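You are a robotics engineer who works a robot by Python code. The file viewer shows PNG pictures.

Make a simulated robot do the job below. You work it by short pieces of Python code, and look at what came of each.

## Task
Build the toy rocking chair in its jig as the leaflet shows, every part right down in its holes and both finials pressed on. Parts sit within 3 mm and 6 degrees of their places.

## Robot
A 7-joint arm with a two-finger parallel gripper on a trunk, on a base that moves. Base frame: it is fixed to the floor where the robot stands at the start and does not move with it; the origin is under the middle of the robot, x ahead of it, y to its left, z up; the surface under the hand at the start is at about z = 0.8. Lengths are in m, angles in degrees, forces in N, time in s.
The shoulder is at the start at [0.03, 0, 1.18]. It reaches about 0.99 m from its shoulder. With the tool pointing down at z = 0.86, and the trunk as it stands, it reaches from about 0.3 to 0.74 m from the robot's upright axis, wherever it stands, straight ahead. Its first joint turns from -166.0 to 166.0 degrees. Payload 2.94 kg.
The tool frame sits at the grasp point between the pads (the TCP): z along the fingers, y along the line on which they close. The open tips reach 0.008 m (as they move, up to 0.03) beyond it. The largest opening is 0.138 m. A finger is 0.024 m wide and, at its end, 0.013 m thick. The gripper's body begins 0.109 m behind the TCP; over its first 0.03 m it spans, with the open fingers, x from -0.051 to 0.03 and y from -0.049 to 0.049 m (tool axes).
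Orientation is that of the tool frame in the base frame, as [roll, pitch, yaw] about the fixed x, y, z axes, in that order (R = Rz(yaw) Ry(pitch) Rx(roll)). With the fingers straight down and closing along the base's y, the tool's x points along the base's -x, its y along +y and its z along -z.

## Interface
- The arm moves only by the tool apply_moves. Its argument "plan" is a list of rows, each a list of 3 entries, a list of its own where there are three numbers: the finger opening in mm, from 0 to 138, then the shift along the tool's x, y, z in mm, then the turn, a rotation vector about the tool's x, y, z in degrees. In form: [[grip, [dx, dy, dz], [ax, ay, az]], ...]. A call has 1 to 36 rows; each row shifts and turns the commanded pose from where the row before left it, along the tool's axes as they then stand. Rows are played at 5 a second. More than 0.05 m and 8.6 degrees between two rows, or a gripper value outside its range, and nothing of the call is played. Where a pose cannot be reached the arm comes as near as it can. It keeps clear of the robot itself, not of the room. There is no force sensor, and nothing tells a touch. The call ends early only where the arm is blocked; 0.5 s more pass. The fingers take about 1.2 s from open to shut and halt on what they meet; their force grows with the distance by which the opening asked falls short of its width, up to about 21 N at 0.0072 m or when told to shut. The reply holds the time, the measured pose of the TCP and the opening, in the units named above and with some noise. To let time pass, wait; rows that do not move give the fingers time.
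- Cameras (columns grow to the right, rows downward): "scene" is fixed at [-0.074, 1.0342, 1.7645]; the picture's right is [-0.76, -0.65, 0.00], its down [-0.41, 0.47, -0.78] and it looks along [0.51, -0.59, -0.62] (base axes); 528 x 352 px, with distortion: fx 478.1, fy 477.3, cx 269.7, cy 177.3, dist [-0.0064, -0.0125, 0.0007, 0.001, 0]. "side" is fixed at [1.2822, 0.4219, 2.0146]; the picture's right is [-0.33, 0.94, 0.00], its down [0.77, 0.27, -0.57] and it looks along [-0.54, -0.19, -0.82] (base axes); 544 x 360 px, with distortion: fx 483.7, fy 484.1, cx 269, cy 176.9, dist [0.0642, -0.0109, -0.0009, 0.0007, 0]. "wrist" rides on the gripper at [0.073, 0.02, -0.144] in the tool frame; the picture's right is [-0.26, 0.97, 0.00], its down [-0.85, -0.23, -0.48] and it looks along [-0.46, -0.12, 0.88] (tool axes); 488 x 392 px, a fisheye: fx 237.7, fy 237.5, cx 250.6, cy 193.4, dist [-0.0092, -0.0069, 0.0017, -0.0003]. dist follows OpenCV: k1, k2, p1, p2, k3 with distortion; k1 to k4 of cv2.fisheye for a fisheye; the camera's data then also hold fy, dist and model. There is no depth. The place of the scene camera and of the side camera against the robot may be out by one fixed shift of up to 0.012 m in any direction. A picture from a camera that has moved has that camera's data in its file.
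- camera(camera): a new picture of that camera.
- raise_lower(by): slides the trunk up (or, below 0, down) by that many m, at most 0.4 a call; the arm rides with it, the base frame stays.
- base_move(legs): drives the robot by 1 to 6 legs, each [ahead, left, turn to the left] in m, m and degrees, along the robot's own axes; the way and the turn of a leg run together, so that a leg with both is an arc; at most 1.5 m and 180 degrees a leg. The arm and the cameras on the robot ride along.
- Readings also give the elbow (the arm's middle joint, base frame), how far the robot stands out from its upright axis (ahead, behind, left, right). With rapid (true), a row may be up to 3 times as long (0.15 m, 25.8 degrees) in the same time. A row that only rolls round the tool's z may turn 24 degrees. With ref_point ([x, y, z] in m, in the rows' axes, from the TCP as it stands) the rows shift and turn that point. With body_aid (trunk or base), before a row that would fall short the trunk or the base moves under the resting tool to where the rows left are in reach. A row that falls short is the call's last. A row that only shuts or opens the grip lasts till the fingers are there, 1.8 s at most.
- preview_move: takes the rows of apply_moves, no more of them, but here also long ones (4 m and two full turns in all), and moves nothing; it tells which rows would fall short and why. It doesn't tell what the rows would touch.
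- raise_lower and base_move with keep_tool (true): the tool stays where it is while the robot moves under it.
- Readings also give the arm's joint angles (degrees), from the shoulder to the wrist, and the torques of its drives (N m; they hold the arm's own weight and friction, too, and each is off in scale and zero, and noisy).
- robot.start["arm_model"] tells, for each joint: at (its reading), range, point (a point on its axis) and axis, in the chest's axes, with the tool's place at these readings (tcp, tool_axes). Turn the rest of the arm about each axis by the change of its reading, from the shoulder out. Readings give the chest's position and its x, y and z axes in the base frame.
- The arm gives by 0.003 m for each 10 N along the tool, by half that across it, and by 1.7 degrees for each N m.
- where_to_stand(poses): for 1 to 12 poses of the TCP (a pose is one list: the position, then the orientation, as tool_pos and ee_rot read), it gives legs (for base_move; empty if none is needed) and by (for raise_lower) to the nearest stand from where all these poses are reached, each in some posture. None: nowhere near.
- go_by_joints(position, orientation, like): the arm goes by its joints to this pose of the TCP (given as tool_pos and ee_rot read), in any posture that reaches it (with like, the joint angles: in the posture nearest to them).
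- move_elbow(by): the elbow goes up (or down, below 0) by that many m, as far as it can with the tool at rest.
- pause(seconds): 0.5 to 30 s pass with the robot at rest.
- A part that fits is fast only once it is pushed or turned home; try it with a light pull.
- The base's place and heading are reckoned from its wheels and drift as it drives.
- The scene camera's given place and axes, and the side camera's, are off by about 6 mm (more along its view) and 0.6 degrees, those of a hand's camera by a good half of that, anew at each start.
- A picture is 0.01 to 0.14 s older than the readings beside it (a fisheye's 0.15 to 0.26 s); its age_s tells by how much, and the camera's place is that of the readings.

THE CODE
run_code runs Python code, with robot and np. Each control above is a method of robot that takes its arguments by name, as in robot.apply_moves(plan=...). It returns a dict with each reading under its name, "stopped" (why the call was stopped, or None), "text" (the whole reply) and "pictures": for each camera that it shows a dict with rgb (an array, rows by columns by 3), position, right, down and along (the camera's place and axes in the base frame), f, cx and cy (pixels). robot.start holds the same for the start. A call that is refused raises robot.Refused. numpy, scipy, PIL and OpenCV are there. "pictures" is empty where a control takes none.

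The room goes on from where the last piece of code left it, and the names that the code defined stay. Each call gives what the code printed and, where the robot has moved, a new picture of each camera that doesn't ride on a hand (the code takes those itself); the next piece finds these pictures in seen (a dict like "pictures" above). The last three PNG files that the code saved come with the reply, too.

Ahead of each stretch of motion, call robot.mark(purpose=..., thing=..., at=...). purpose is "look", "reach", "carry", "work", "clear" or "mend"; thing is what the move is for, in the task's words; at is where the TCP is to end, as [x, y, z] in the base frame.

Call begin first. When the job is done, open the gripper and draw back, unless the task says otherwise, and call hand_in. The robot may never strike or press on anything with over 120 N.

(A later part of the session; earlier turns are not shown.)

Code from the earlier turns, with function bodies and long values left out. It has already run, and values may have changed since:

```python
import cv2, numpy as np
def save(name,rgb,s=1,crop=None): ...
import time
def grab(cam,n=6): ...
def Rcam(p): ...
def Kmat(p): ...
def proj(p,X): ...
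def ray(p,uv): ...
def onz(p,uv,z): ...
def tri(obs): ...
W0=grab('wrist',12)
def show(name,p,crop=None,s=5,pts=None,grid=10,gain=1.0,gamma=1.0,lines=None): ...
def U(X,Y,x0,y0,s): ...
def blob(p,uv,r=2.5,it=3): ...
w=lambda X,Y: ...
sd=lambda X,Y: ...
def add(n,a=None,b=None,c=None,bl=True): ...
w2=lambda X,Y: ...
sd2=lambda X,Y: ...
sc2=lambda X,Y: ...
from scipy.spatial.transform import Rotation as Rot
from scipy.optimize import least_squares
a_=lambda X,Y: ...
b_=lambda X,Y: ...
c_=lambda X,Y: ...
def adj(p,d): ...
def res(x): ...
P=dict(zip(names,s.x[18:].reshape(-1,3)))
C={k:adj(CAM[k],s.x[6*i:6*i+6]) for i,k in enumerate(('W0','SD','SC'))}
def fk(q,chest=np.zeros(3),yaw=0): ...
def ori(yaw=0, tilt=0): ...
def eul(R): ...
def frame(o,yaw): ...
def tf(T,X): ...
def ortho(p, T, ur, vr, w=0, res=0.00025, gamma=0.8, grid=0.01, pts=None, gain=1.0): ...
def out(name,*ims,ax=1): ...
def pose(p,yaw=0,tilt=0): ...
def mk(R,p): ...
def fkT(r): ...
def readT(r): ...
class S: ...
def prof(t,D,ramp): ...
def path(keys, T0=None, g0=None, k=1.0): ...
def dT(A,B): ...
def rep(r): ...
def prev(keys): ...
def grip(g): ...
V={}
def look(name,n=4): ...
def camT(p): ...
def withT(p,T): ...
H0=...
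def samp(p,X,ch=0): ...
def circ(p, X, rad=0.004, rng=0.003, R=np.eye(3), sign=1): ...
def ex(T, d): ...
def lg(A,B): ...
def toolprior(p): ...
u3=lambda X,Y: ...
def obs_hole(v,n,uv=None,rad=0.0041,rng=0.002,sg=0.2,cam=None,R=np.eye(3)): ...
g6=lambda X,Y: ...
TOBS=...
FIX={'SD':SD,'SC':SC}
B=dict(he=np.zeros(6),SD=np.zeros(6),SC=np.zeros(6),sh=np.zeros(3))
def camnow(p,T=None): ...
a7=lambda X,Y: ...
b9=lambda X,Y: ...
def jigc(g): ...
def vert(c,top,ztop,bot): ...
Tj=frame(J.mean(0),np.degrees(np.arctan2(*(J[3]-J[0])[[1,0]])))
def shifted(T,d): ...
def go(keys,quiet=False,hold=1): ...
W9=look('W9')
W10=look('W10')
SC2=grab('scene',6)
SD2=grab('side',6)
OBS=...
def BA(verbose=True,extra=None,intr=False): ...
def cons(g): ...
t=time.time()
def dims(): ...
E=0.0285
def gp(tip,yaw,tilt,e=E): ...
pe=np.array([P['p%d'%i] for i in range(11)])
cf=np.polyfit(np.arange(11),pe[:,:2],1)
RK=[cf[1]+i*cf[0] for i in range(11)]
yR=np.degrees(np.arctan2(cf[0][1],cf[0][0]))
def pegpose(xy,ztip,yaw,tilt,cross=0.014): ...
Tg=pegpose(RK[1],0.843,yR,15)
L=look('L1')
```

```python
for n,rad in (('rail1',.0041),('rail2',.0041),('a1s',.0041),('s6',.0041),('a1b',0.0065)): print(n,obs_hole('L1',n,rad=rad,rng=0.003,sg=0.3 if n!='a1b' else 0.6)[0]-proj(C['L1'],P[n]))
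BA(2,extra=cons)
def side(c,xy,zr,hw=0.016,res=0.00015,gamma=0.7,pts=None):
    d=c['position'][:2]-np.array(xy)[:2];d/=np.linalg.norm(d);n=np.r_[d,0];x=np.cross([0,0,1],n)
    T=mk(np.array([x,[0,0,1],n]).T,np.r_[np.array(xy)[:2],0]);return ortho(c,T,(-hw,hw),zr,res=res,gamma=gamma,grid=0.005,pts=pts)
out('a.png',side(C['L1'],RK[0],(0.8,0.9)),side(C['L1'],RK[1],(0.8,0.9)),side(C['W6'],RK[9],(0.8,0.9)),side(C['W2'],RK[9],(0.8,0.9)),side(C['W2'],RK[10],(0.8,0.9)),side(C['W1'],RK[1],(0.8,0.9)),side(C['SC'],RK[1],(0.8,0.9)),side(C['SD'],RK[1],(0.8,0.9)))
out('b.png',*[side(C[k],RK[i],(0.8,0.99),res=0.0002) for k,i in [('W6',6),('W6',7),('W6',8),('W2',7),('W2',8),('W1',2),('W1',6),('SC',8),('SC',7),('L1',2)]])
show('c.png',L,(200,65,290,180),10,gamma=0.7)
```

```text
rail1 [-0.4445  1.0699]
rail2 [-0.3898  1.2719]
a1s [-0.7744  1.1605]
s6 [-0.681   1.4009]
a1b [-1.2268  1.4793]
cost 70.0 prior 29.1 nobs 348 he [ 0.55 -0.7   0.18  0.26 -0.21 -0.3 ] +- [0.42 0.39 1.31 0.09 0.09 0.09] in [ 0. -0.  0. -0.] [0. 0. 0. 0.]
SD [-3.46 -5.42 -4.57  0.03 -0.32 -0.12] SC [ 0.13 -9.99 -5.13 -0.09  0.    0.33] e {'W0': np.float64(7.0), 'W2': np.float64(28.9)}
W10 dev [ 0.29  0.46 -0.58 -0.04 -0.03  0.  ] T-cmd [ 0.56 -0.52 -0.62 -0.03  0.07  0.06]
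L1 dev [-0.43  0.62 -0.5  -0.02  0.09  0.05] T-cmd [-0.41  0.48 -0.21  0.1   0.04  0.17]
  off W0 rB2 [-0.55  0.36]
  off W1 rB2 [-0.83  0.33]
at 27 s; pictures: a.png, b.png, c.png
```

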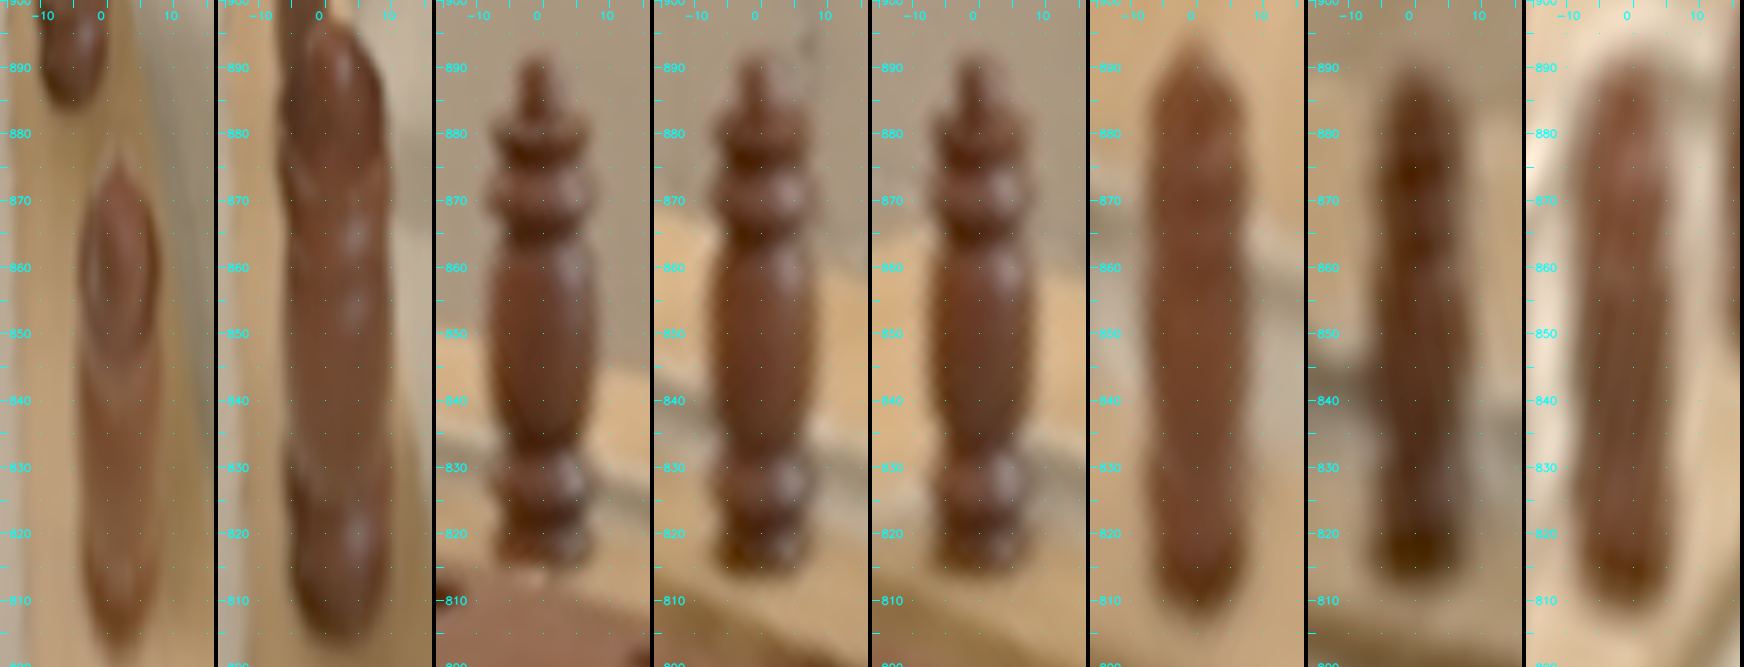

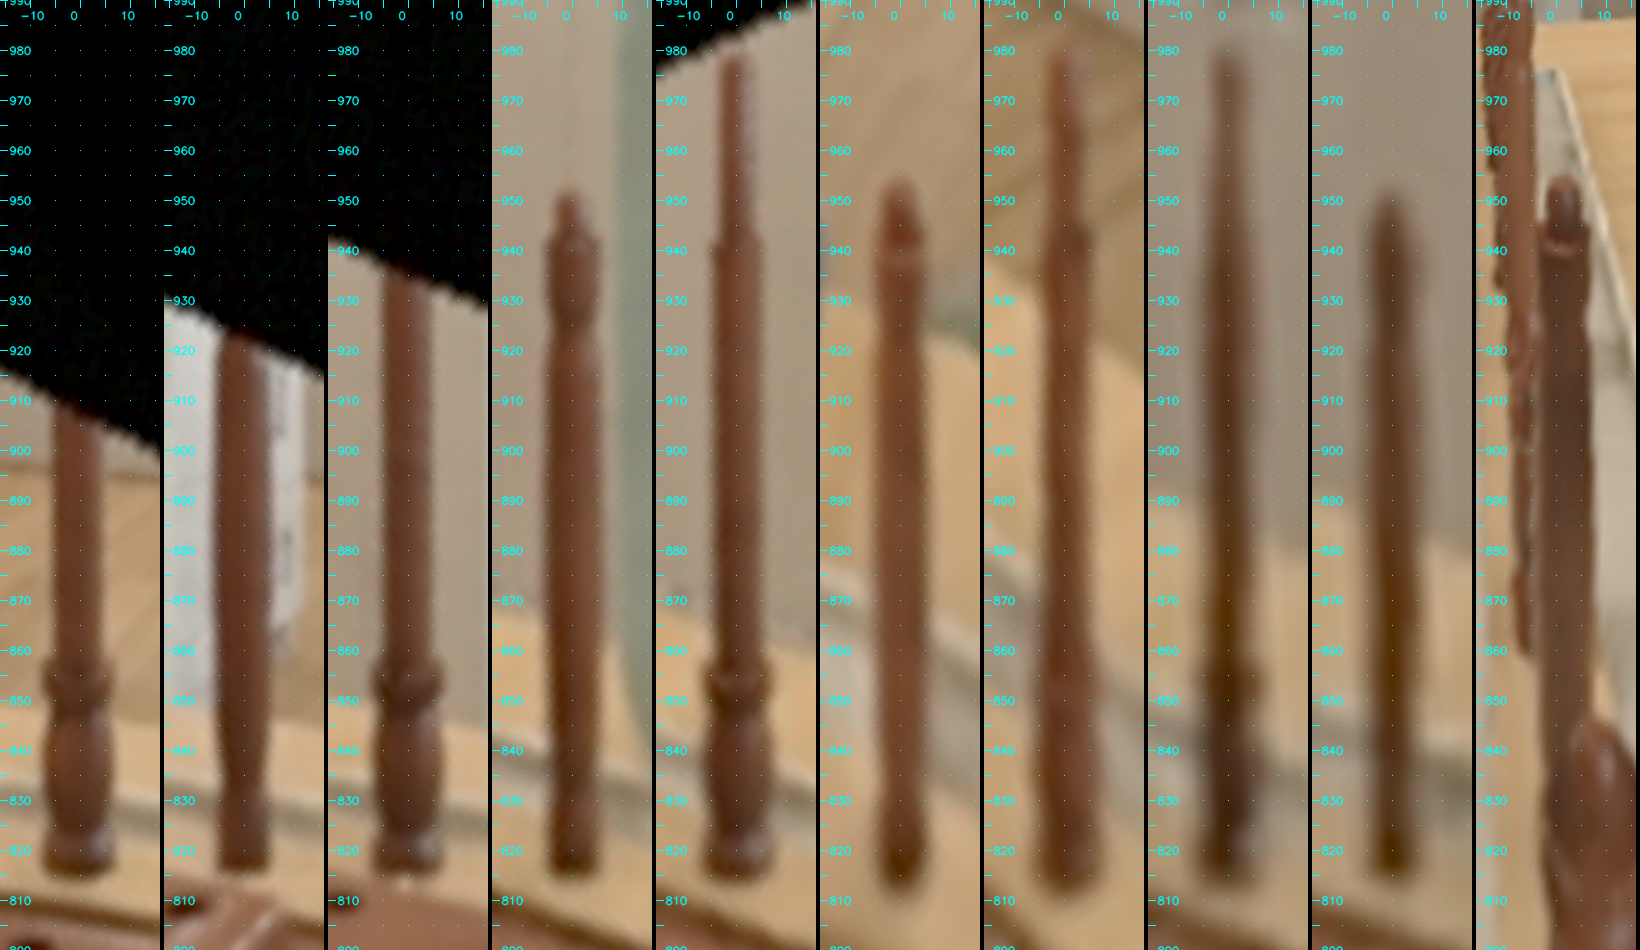

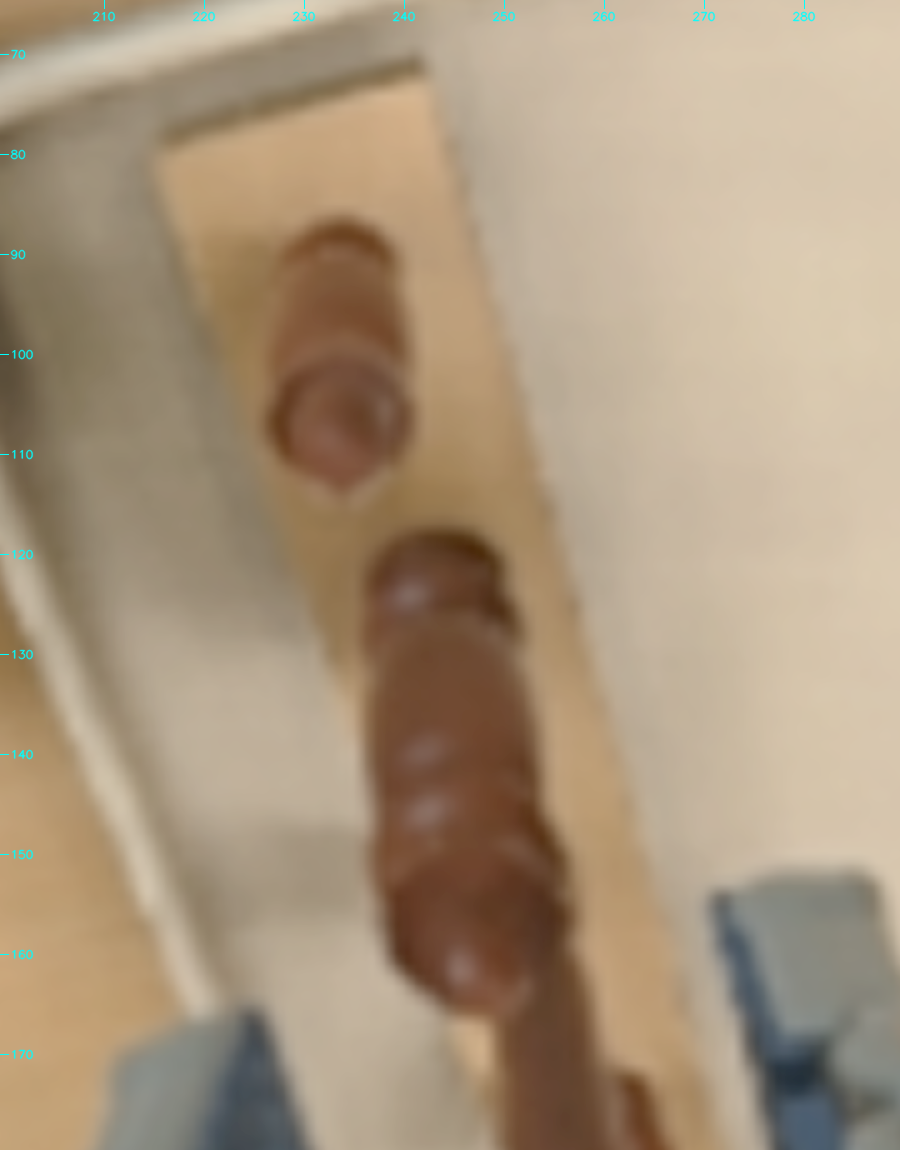

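```python
for i,dy in ((0,-0.002),(1,-0.002),(2,-0.0016),(3,-0.0013),(4,-0.001),(5,-0.0008)): RK[i]=RK[i]+[0,dy]
Tg=pegpose(RK[1]+[0.0004,-0.0004],0.843,yR,15)
go([dict(T=Tg,g=30,v=0.1)])
La=look('L1a');C['L1a']=camnow(La)
grip(0)
Lb=look('L1b');C['L1b']=camnow(Lb)
out('a.png',show(None,La,(190,90,330,260),5,gamma=0.6),show(None,Lb,(190,90,330,260),5,gamma=0.6))
```

```text
t 28.9 stop None gap 0.0308 cmd [ 0.4766 -0.1735  0.8705] read-cmd [-0.73 -2.14 -0.73 -0.1  -0.    0.06] fk-cmd [-0.72 -0.43 -0.76  0.05  0.08  0.05]
   q [52.5, 42.4, 17.8, 112.6, -6.9, 15.4, -36.1] tau [-0.63, -16.4, 2.11, -5.85, -0.07, -0.54, -0.08] chest [0.0224, 0.0991, 1.1806]
t 29.7 stop None gap 0.0167 cmd [ 0.4766 -0.1735  0.8705] read-cmd [-0.53  0.86 -1.73  0.29  0.11  0.16] fk-cmd [-0.03  1.06 -0.69  0.31  0.05  0.1 ]
   q [52.7, 42.5, 18.1, 112.5, -6.8, 15.6, -36.2] tau [1.46, -16.98, 1.43, -7.52, -0.23, -0.95, -0.17] chest [0.0224, 0.0994, 1.1806]
at 30 s; pictures: scene, side, a.png
```

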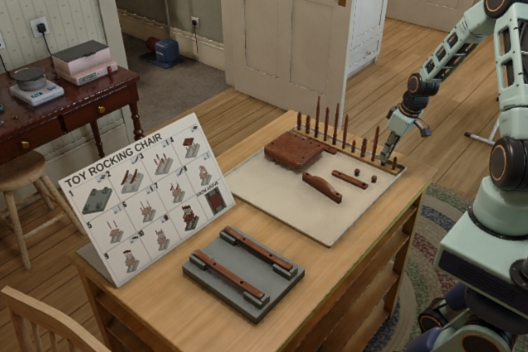

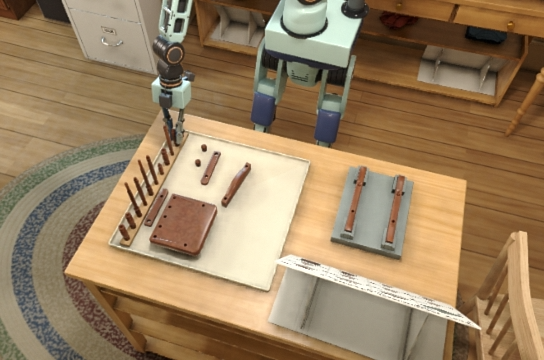

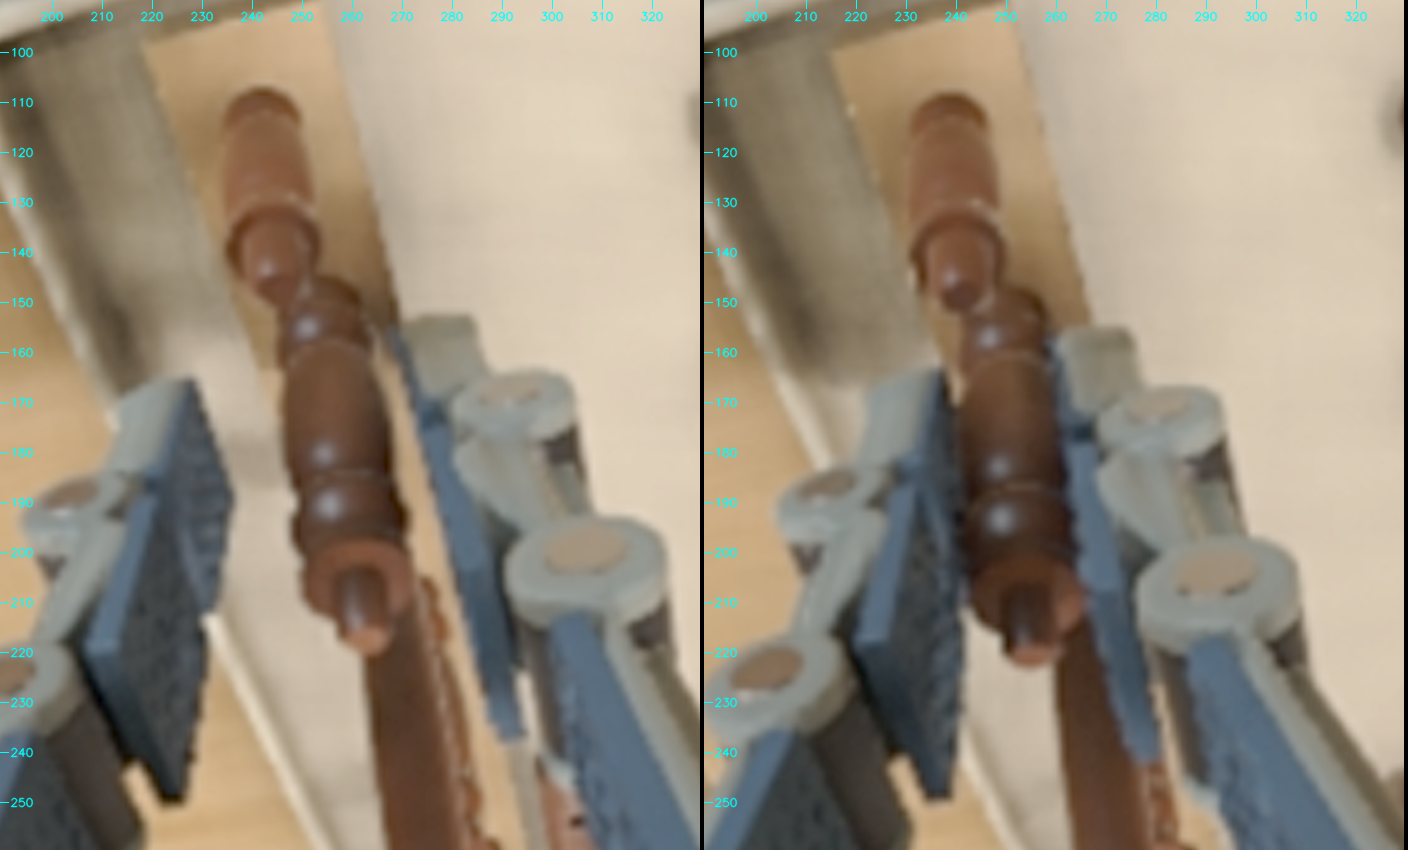

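```python
from scipy.interpolate import PchipInterpolator as PI
def mkprof(pts,step=0.5):
    pts=np.array(pts,float);z=np.unique(np.r_[np.arange(pts[0,0],pts[-1,0],step),pts[:,0]]);return np.c_[z,np.interp(z,pts[:,0],pts[:,1])]/1000
LEG=mkprof([(0,7.3),(3.5,7.3),(6.5,5.8),(9,7.3),(11,7.8),(13,7.3),(16.5,5.7),(22,7.0),(27,7.7),(32.5,8),(38,7.7),(43,7.0),(48.5,5.7),(52,7.3),(54,7.8),(56,7.3),(58.5,5.8),(61.5,7.3),(65,7.3),(65.01,3.6),(72.5,3.6),(75,2.5)])
TEN=mkprof([(-10,2.5),(-7.5,3.6),(-0.01,3.6)])
def sil(c,T,prof_,ss=6):
    a=np.linspace(0,2*np.pi,48,endpoint=False)
    X=np.stack([prof_[:,1:2]*np.cos(a),prof_[:,1:2]*np.sin(a),prof_[:,0:1]+0*a],-1);q=proj(c,tf(T,X))
    o=np.floor(q.reshape(-1,2).min(0))-2;sz=(np.ceil(q.reshape(-1,2).max(0))+2-o)*ss
    m=np.zeros((int(sz[1]),int(sz[0])),np.uint8)
    for i in range(len(q)-1): cv2.fillConvexPoly(m,cv2.convexHull(np.round((q[i:i+2].reshape(-1,2)-o)*ss*16).astype(np.int32)),1,shift=4)
    cs=max(cv2.findContours(m,cv2.RETR_EXTERNAL,cv2.CHAIN_APPROX_NONE)[0],key=len)[:,0]/ss+o
    return cs
def ring(c,T,z,r):
    a=np.linspace(0,2*np.pi,37);return proj(c,tf(T,np.c_[r*np.cos(a),r*np.sin(a),z+0*a]))
def showp(p,pts,crop,s=10,gamma=0.6,gain=1.0):
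    im=show(None,p,crop,s,gamma=gamma,gain=gain)
    for q in pts:
        for u in q: 
            x,y=int(round((u[0]-crop[0]+0.5)*s-0.5)),int(round((u[1]-crop[1]+0.5)*s-0.5))
            if 0<=x<im.shape[1] and 0<=y<im.shape[0]: cv2.circle(im,(x,y),1,(0,255,0),-1)
    return im
for k in ('L1a','L1b'):
    c=C[k]
    for n in ('rail1','rail2','a1s','s6'):
        u=proj(c,P[n]);print(k,n,u,circ(c,P[n],rng=0.003)[1]-u)
ZR=0.8165
def pegT(xy,z=ZR): return frame([xy[0],xy[1],z],0)
ims=[]
for k in ('L1a','L1b'):
    T=pegT(RK[1]);ims.append(showp(V[k],[sil(C[k],T,LEG)[::8],ring(C[k],T,0.065,0.0073)],(225,135,285,230),11))
out('a.png',*ims);show('b.png',Lb,None,3,pts=[proj(C['L1b'],P[n]) for n in P],grid=20,gamma=0.8)
```

```text
L1a rail1 [464.5695 138.4966] [0.1479 0.093 ]
L1a rail2 [427.3499 215.6298] [ 0.1638 -0.3088]
L1a a1s [378.545  186.7488] [ 0.8287 -0.2379]
L1a s6 [398.0942 252.3412] [ 0.2038 -0.3909]
L1b rail1 [463.0316 138.0467] [0.9113 1.0764]
L1b rail2 [425.9406 215.6234] [0.6731 0.6695]
L1b a1s [376.6638 186.7702] [1.16   0.5577]
L1b s6 [396.6824 252.5325] [0.4643 0.5292]
at 30 s; pictures: a.png, b.png
```

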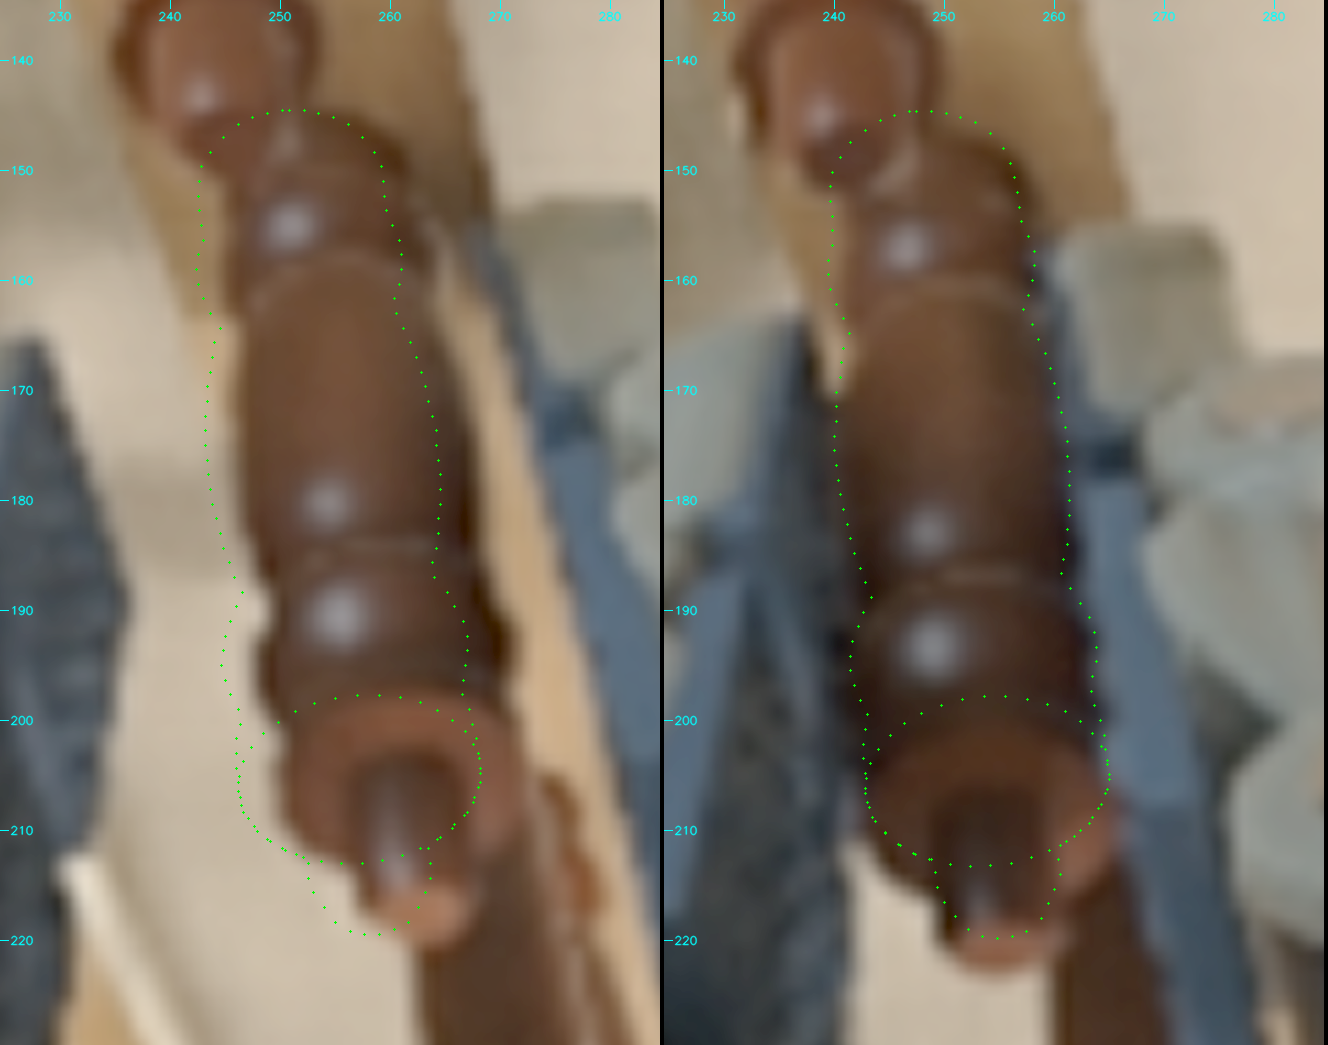

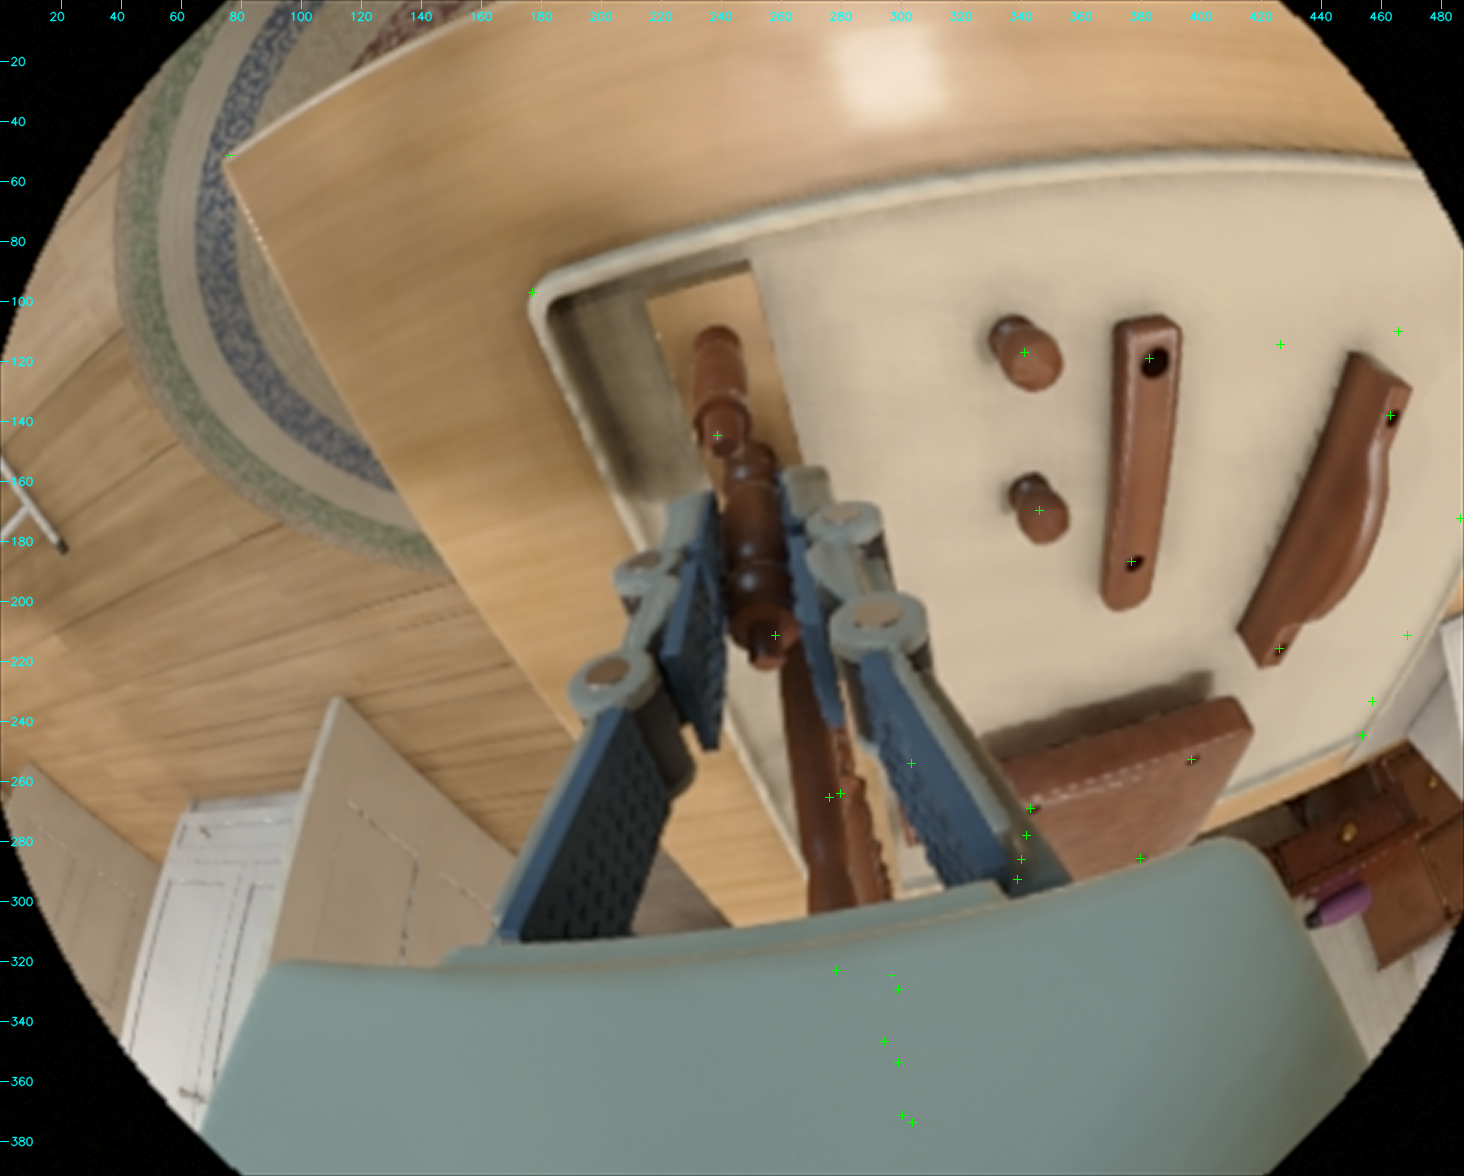

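```python
APOST=mkprof([(0,5.5),(3,5.5),(5,4.6),(12,5.7),(20,6),(28,5.7),(35,4.6),(37,5.7),(40,5.7),(40.01,3.6),(47.5,3.6),(50,2.5)])
def wood(p):
    f=p['frgb'];return np.ascontiguousarray(np.log(f[:,:,1]+10)*0.6+np.log(f[:,:,2]+10)*0.4,np.float32)
def edgefit(c,p,T,prof_,axes,keep=None,it=4,rng=4,img=None,verbose=False):
    # move T along the given small motions (6-vectors, world side) so the outline lies on dark-to-light edges
    g=wood(p) if img is None else img;axes=np.array(axes,float)
    a=np.linspace(0,2*np.pi,120,endpoint=False)
    X=np.stack([prof_[:,1:2]*np.cos(a),prof_[:,1:2]*np.sin(a),prof_[:,0:1]+0*a],-1).reshape(-1,3)
    from scipy.spatial import cKDTree
    for k in range(it):
        cs=sil(c,T,prof_);tg=np.roll(cs,-5,0)-np.roll(cs,5,0);n=np.c_[tg[:,1],-tg[:,0]];n/=np.linalg.norm(n,axis=1)[:,None]
        if np.mean(np.sum(n*(cs-cs.mean(0)),1))<0:n=-n
        cs,n=cs[::4],n[::4];Xi=X[cKDTree(proj(c,tf(T,X))).query(cs)[1]]
        if keep is not None: m=keep(Xi,cs);cs,n,Xi=cs[m],n[m],Xi[m]
        r_=rng if k<2 else min(rng,1.5);s=np.arange(-r_-0.6,r_+0.61,0.1);q=(cs[:,None]+n[:,None]*s[:,None]).astype(np.float32)
        v=cv2.remap(g,q[...,0],q[...,1],cv2.INTER_CUBIC);d=v[:,12:]-v[:,:-12];s=s[6:-6];j=d.argmax(1);off=s[j];st=d.max(1)
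        ok=(j>0)&(j<len(s)-1)&(st>0.08);wt=np.clip(st,0,0.3)*ok
        q0=proj(c,tf(T,Xi));Jm=np.stack([np.sum((proj(c,tf(ex(T,ax*1e-4),Xi))-q0)*n,1)/1e-4 for ax in axes],1)
        Jm=np.c_[Jm,np.ones(len(Jm))*1000];x=np.zeros(Jm.shape[1]);w2=wt.copy()
        for _ in range(8):
            x=np.linalg.solve(Jm.T@(Jm*w2[:,None])+np.diag([1e-3]*len(axes)+[1e6*0.3]),Jm.T@(w2*off));e=off-Jm@x;w2=wt/(1+(e/0.4)**2)
        T=ex(T,x[:-1]@axes)
    if verbose: print('  n',ok.sum(),'/',len(ok),'rms',np.round(np.sqrt((w2*e*e).sum()/w2.sum()),2),'grow px',np.round(x[-1]*1000,2))
    return T,(cs+n*off[:,None])[ok]
AX=np.eye(6)
ims=[]
for k in ('L1','L1a','L1b'):
    c=camnow(V[k],V[k]['cmd']);T,pt=edgefit(c,V[k],pegT(RK[0]),APOST,AX[:2],keep=lambda X,u:X[:,2]<0.041,rng=5,verbose=True)
    print(k,'arm post by cmd pose',T[:3,3],'prior-cmd',dT(toolprior(V[k]),V[k]['cmd']),'campose-cmd',dT(camT(V[k])@np.linalg.inv(H0),V[k]['cmd']))
    u=proj(c,T[:3,3]+[0,0,0.025]);ims.append(showp(V[k],[sil(c,T,APOST)[::8],ring(c,T,0.04,0.0057)],(int(u[0]-20),int(u[1]-28),int(u[0]+20),int(u[1]+32)),13))
out('a.png',*ims)
```

```text
n 79 / 81 rms 0.25 grow px 0.38
L1 arm post by cmd pose [ 0.4438 -0.175   0.8165] prior-cmd [ 0.0215 -0.1411  0.2884  0.1136 -0.0492  0.1132] campose-cmd [-0.5339 -0.34    0.1486  0.1235 -0.0587  0.0782]
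  n 117 / 121 rms 0.28 grow px 0.51
L1a arm post by cmd pose [ 0.4443 -0.1706  0.8165] prior-cmd [-0.6923 -1.5844 -0.4802  0.0158  0.0062  0.0153] campose-cmd [-0.6327 -1.7745  0.0033  0.0584 -0.0253 -0.0263]
  n 115 / 121 rms 0.3 grow px 0.59
L1b arm post by cmd pose [ 0.4446 -0.1732  0.8165] prior-cmd [ 0.1371  0.5584 -0.8753  0.3124  0.097   0.1221] campose-cmd [ 1.0163 -0.1409 -0.0303  0.3296  0.1123  0.1132]
at 30 s; pictures: a.png
```

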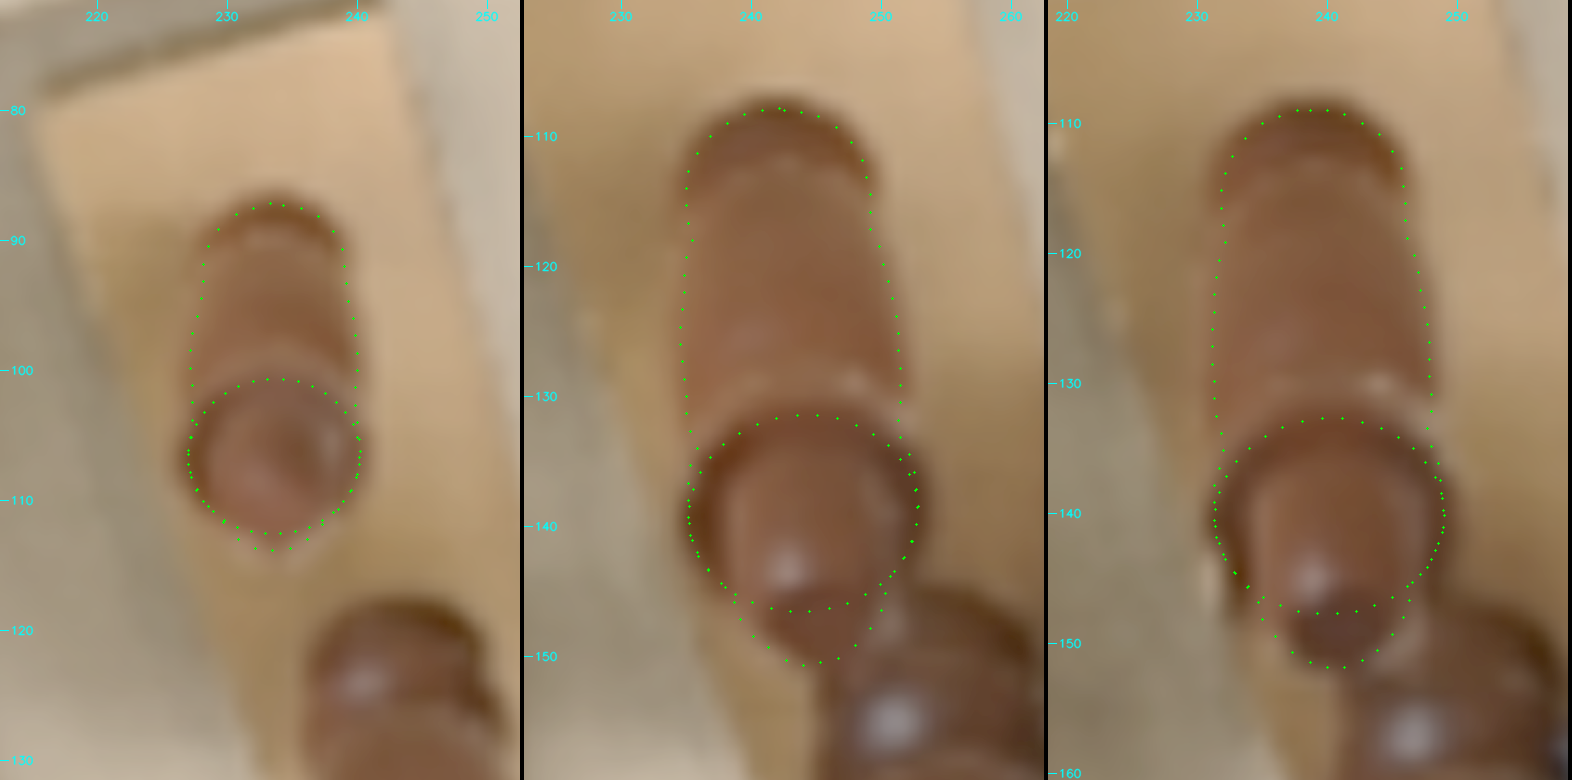

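```python
ims=[]
def inhand(p): return withT(p,S.H)
k='L1a';c=C[k]
T,pt=edgefit(c,V[k],pegT(RK[1]+[0,0.002]),LEG,AX[:2],keep=lambda X,u:~((u[:,0]<253)&(u[:,1]<153))&~((u[:,0]>262)&(u[:,1]>203)),verbose=True);print(T[:3,3],tf(np.linalg.inv(toolprior(V[k])),T[:3,3]))
ims.append(showp(V[k],[sil(c,T,LEG)[::8],ring(c,T,0.065,0.0073),ring(c,T,0.075,0.0025)],(225,135,285,230),11))
k='L1b';c=C[k]
T,pt=edgefit(c,V[k],pegT(RK[1]+[0.0015,0]),LEG,AX[:2],keep=lambda X,u:((u[:,0]>249)&(u[:,1]<155))|((u[:,0]<258)&(u[:,1]>212))|((u[:,0]<246)&(u[:,1]>155)&(u[:,1]<168)),rng=2.5,verbose=True);print(T[:3,3])
IH=np.linalg.inv(toolprior(V[k]))@T;print(IH,tf(IH,[0,0,0.04]))
ims.append(showp(V[k],[sil(c,T,LEG)[::8],ring(c,T,0.065,0.0073),ring(c,T,0.075,0.0025)],(225,135,285,230),11))
out('a.png',*ims)
```

```text
n 199 / 202 rms 0.28 grow px 0.32
[ 0.481  -0.1707  0.8165] [0.0088 0.0042 0.0531]
  n 44 / 61 rms 0.23 grow px 0.57
[ 0.4827 -0.1723  0.8165]
[[-0.9656 -0.0363 -0.2574  0.008 ]
 [-0.0391  0.9992  0.0055  0.0001]
 [ 0.257   0.0154 -0.9663  0.0529]
 [ 0.      0.      0.      1.    ]] [-0.0023  0.0003  0.0142]
at 30 s; pictures: a.png
```

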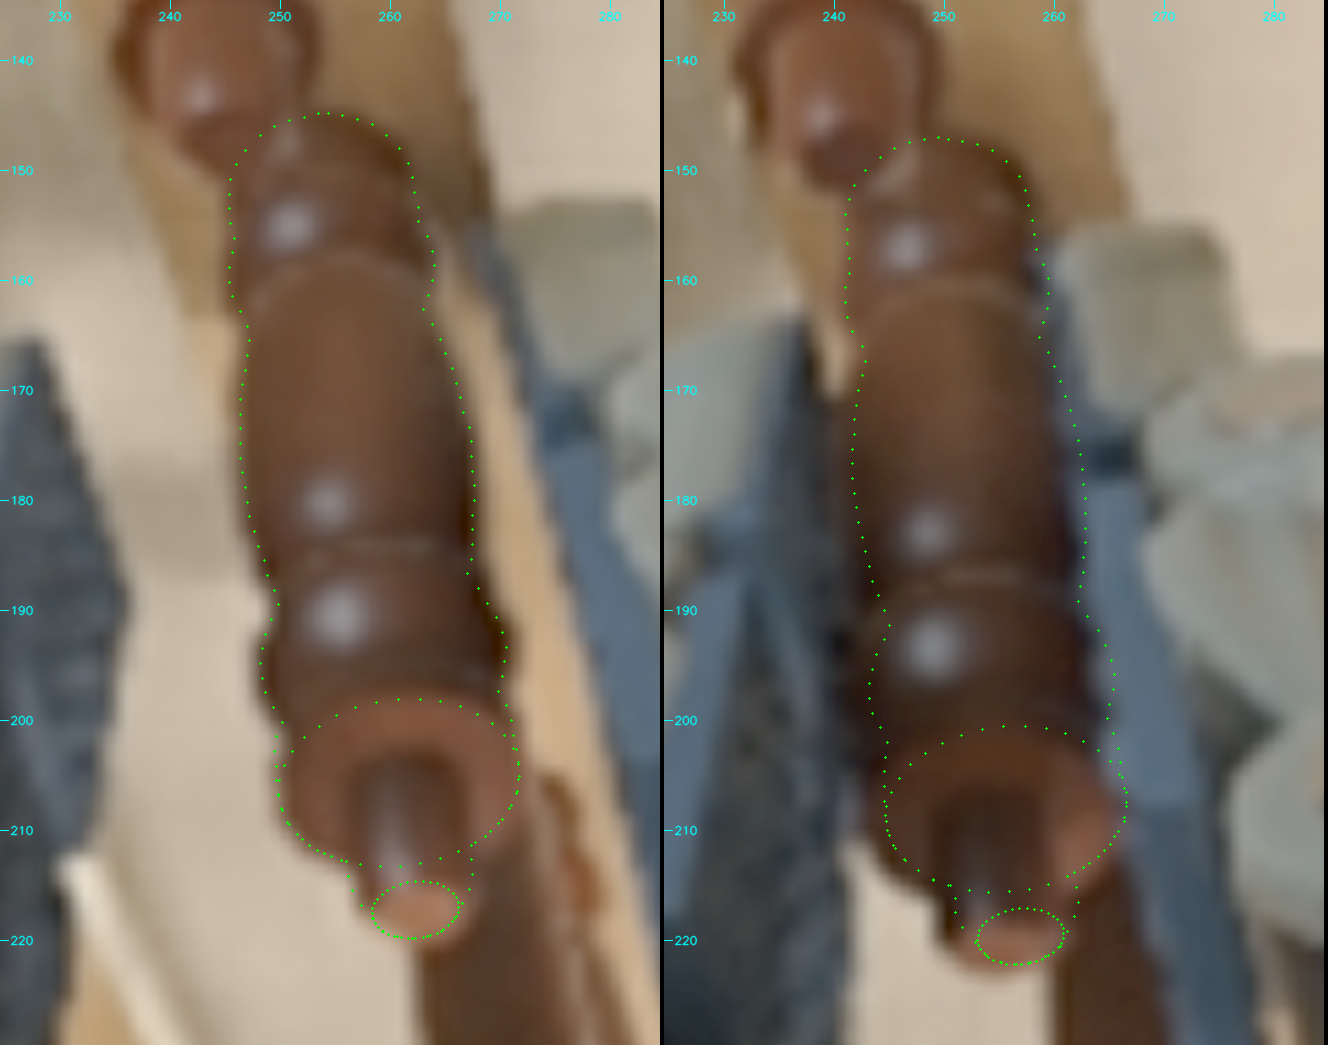

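```python
IH[1,:]=[IH[1,0],IH[1,1],0,0.0]
def ihpose(bot,tilt,roll=0):
    # peg frame in the tool frame from its foot point and the tool's lean
    return mk(Rot.from_euler('x',roll,degrees=True).as_matrix()@ori(0,tilt).T,bot)
def toolfor(X,yaw,IH): return frame(X,yaw)@np.linalg.inv(IH)
IH=ihpose([0.008,0,0.0529],14.9)
Th=toolfor(P['hFL']+[0,0,0.021],2,IH)
robot.mark(purpose='carry',thing='leg',at=list(Th[:3,3]-[0,0,0.021]))
T0=shifted(S.cmd,[0,0.0025,0])
go([dict(T=T0,D=0.1,ramp=0.2),dict(T=shifted(T0,[0,0,0.09]),v=0.15,ov=0.2),dict(T=shifted(Th,[0,0,0.03]),ov=0.45),dict(T=Th,v=0.06,ov=0.4)])
H1=look('H1');C['H1']=camnow(H1)
ch=inhand(H1)
out('a.png',showp(H1,[sil(ch,IH,np.r_[TEN,LEG])[::8],ring(ch,IH,0.065,0.0073),ring(C['H1'],frame(P['hFL'],0),0,0.0041)],(225,120,285,230),10))
show('b.png',H1,None,3,pts=[proj(C['H1'],P[n]) for n in P if n[0] in 'hj'],grid=20,gamma=0.8)
```

```text
t 35.0 stop None gap 0.0167 cmd [0.5481 0.5153 0.9314] read-cmd [-0.37  0.53 -1.55  0.   -0.1   0.2 ] fk-cmd [-0.31  0.1  -0.39  0.01 -0.06  0.09]
   q [-44.8, 50.1, -0.8, 78.4, -14.3, 41.2, 52.1] tau [0.01, -20.7, 0.09, -8.23, -0.39, -0.38, -0.15] chest [0.0223, 0.0991, 1.1801]
at 35 s; pictures: scene, side, a.png, b.png
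```

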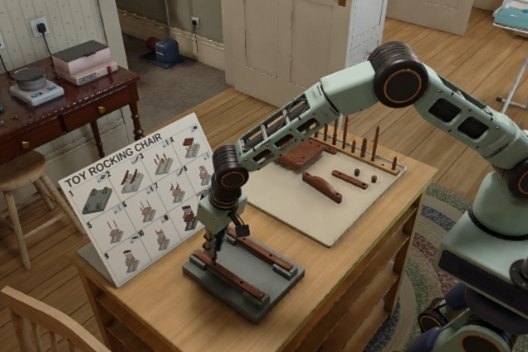

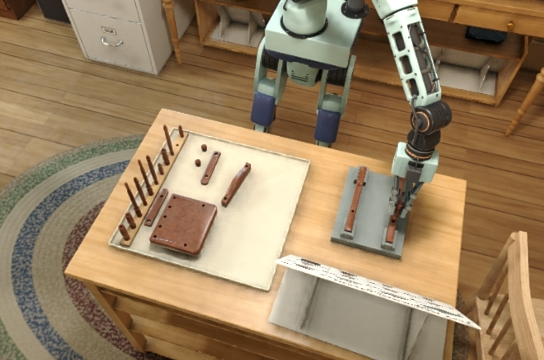

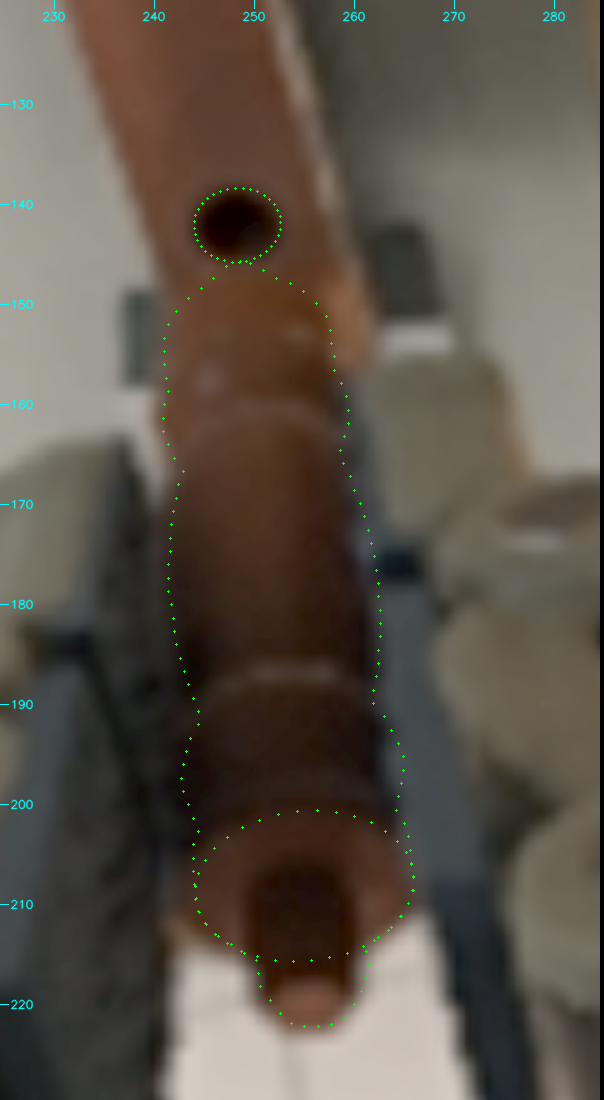

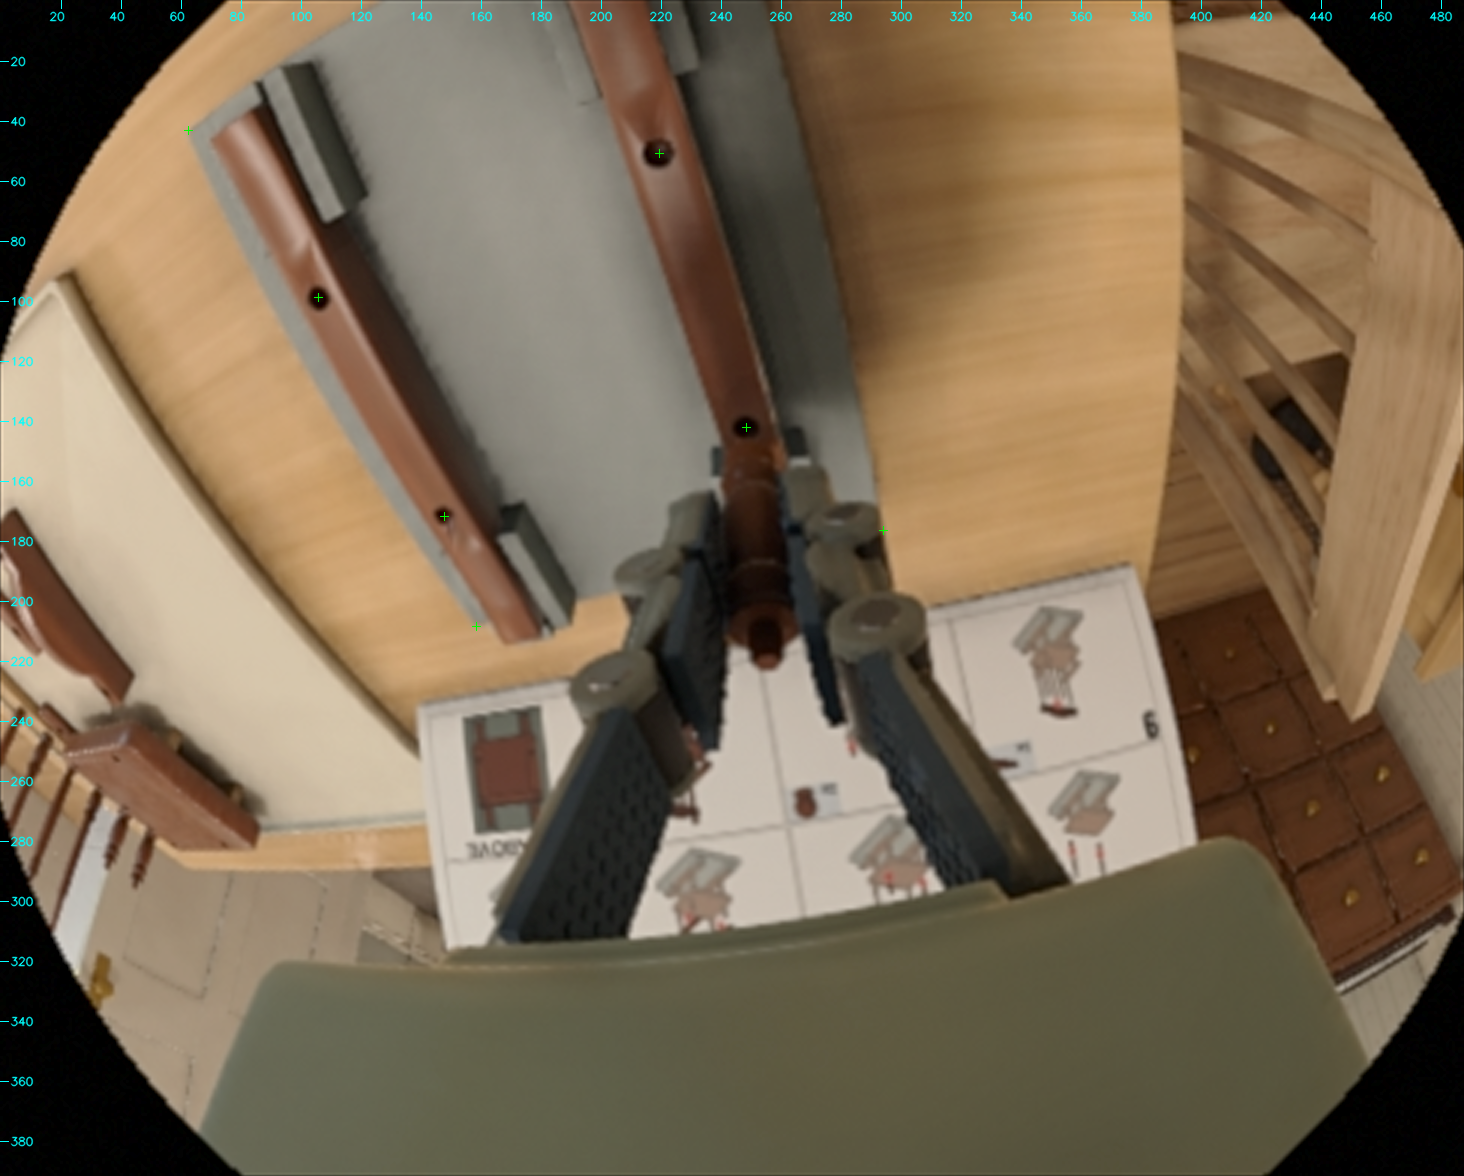

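```python
RAD={'a1b':0.0063,'a2b':0.0063}
def locate(k,names,rng=0.003,keep=False,minscore=3.0,extra=()):
    p=V[k];T0=toolprior(p);c=withT(p,T0@S.H);ob=list(extra)
    for n in names:
        u=proj(c,P[n])
        if not(5<u[0]<483 and 5<u[1]<320): continue
        X,u,s_=circ(c,P[n],RAD.get(n,0.0041),rng)
        if s_>minscore: ob.append((n,u))
        else: print('  weak',n,s_)
    Xs=np.array([P[n] for n,_ in ob]);us=np.array([u for _,u in ob]);sg=np.r_[[0.0015]*3,[np.radians(0.15)]*3]
    f=lambda x:np.r_[((proj(withT(p,ex(T0,x)@S.H),Xs)-us)/0.2).ravel(),x/sg]
    s=least_squares(f,np.zeros(6),loss='soft_l1',f_scale=1.5,x_scale=0.001);T=ex(T0,s.x);p['T']=T;C[k]=withT(p,T@S.H)
    print(k,'T-cmd',np.round(dT(T,p['cmd']),2),'T-prior',np.round(dT(T,T0),2),'res',{n:tuple(np.round(proj(C[k],P[n])-u,1).tolist()) for n,u in ob})
    if keep:
        for n,u in ob: OBS.append((k,n,u,0.2))
    return T
HOLES=['hNL','hFL','hNR','hFR']
T=locate('H1',HOLES,keep=True)
IH[1,3]=-0.0003
def footerr(T,IH,X,depth=0.01):
    F_=T@IH;tip=tf(F_,[0,0,-depth]);print('  tip-hole mm',np.round((tip-X)*1000,2),'lean',np.round(np.degrees(F_[:2,2]),2));return tip-X
e=footerr(T,IH,P['hFL'])
T1=shifted(S.cmd,[-e[0],-e[1],-e[2]+0.003]);T2=shifted(T1,[0,0,-0.003-0.010-0.001])
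go([dict(T=T1,v=0.03,ramp=0.3),dict(T=T2,v=0.02,ramp=0.3,ov=0.3)])
H2=look('H2');T=locate('H2',['hNL','hNR','hFR']);e=footerr(T,IH,P['hFL'],0)
out('a.png',showp(H2,[sil(ch,IH,np.r_[TEN,LEG])[::8],ring(ch,IH,0.065,0.0073),ring(C['H2'],frame(P['hFL'],0),0,0.0041)],(225,120,285,230),10),show(None,grab('scene',3),(180,215,260,300),12,gamma=0.7))
```

```text
H1 T-cmd [-0.08  0.13 -0.21 -0.03 -0.09  0.12] T-prior [-0.09  0.4   0.37 -0.06  0.03 -0.01] res {'hNL': (0.1, 0.1), 'hFL': (-0.2, -0.1), 'hNR': (-0.2, -0.1), 'hFR': (0.2, 0.1)}
  tip-hole mm [ 0.03 -0.2  10.8 ] lean [-0.09  0.03]
t 36.7 stop None gap 0.0167 cmd [0.548  0.5155 0.9096] read-cmd [-1.35  0.93  1.65 -0.09 -0.3   0.17] fk-cmd [-0.61  1.36  1.01  0.08 -0.33  0.26]
   q [-45.3, 52.0, -1.3, 78.6, -14.6, 38.9, 52.8] tau [-1.07, -19.69, 1.01, -7.81, 0.07, 0.13, -0.14] chest [0.0225, 0.0991, 1.1801]
H2 T-cmd [-0.09 -0.1   0.95  0.01 -0.36  0.12] T-prior [ 1.07 -0.49 -0.14  0.03 -0.03 -0.03] res {'hNL': (-0.0, 0.1), 'hNR': (-0.0, -0.2), 'hFR': (0.1, 0.1)}
  tip-hole mm [ 0.22 -0.17  0.18] lean [-0.36 -0.01]
at 37 s; pictures: scene, side, a.png
```

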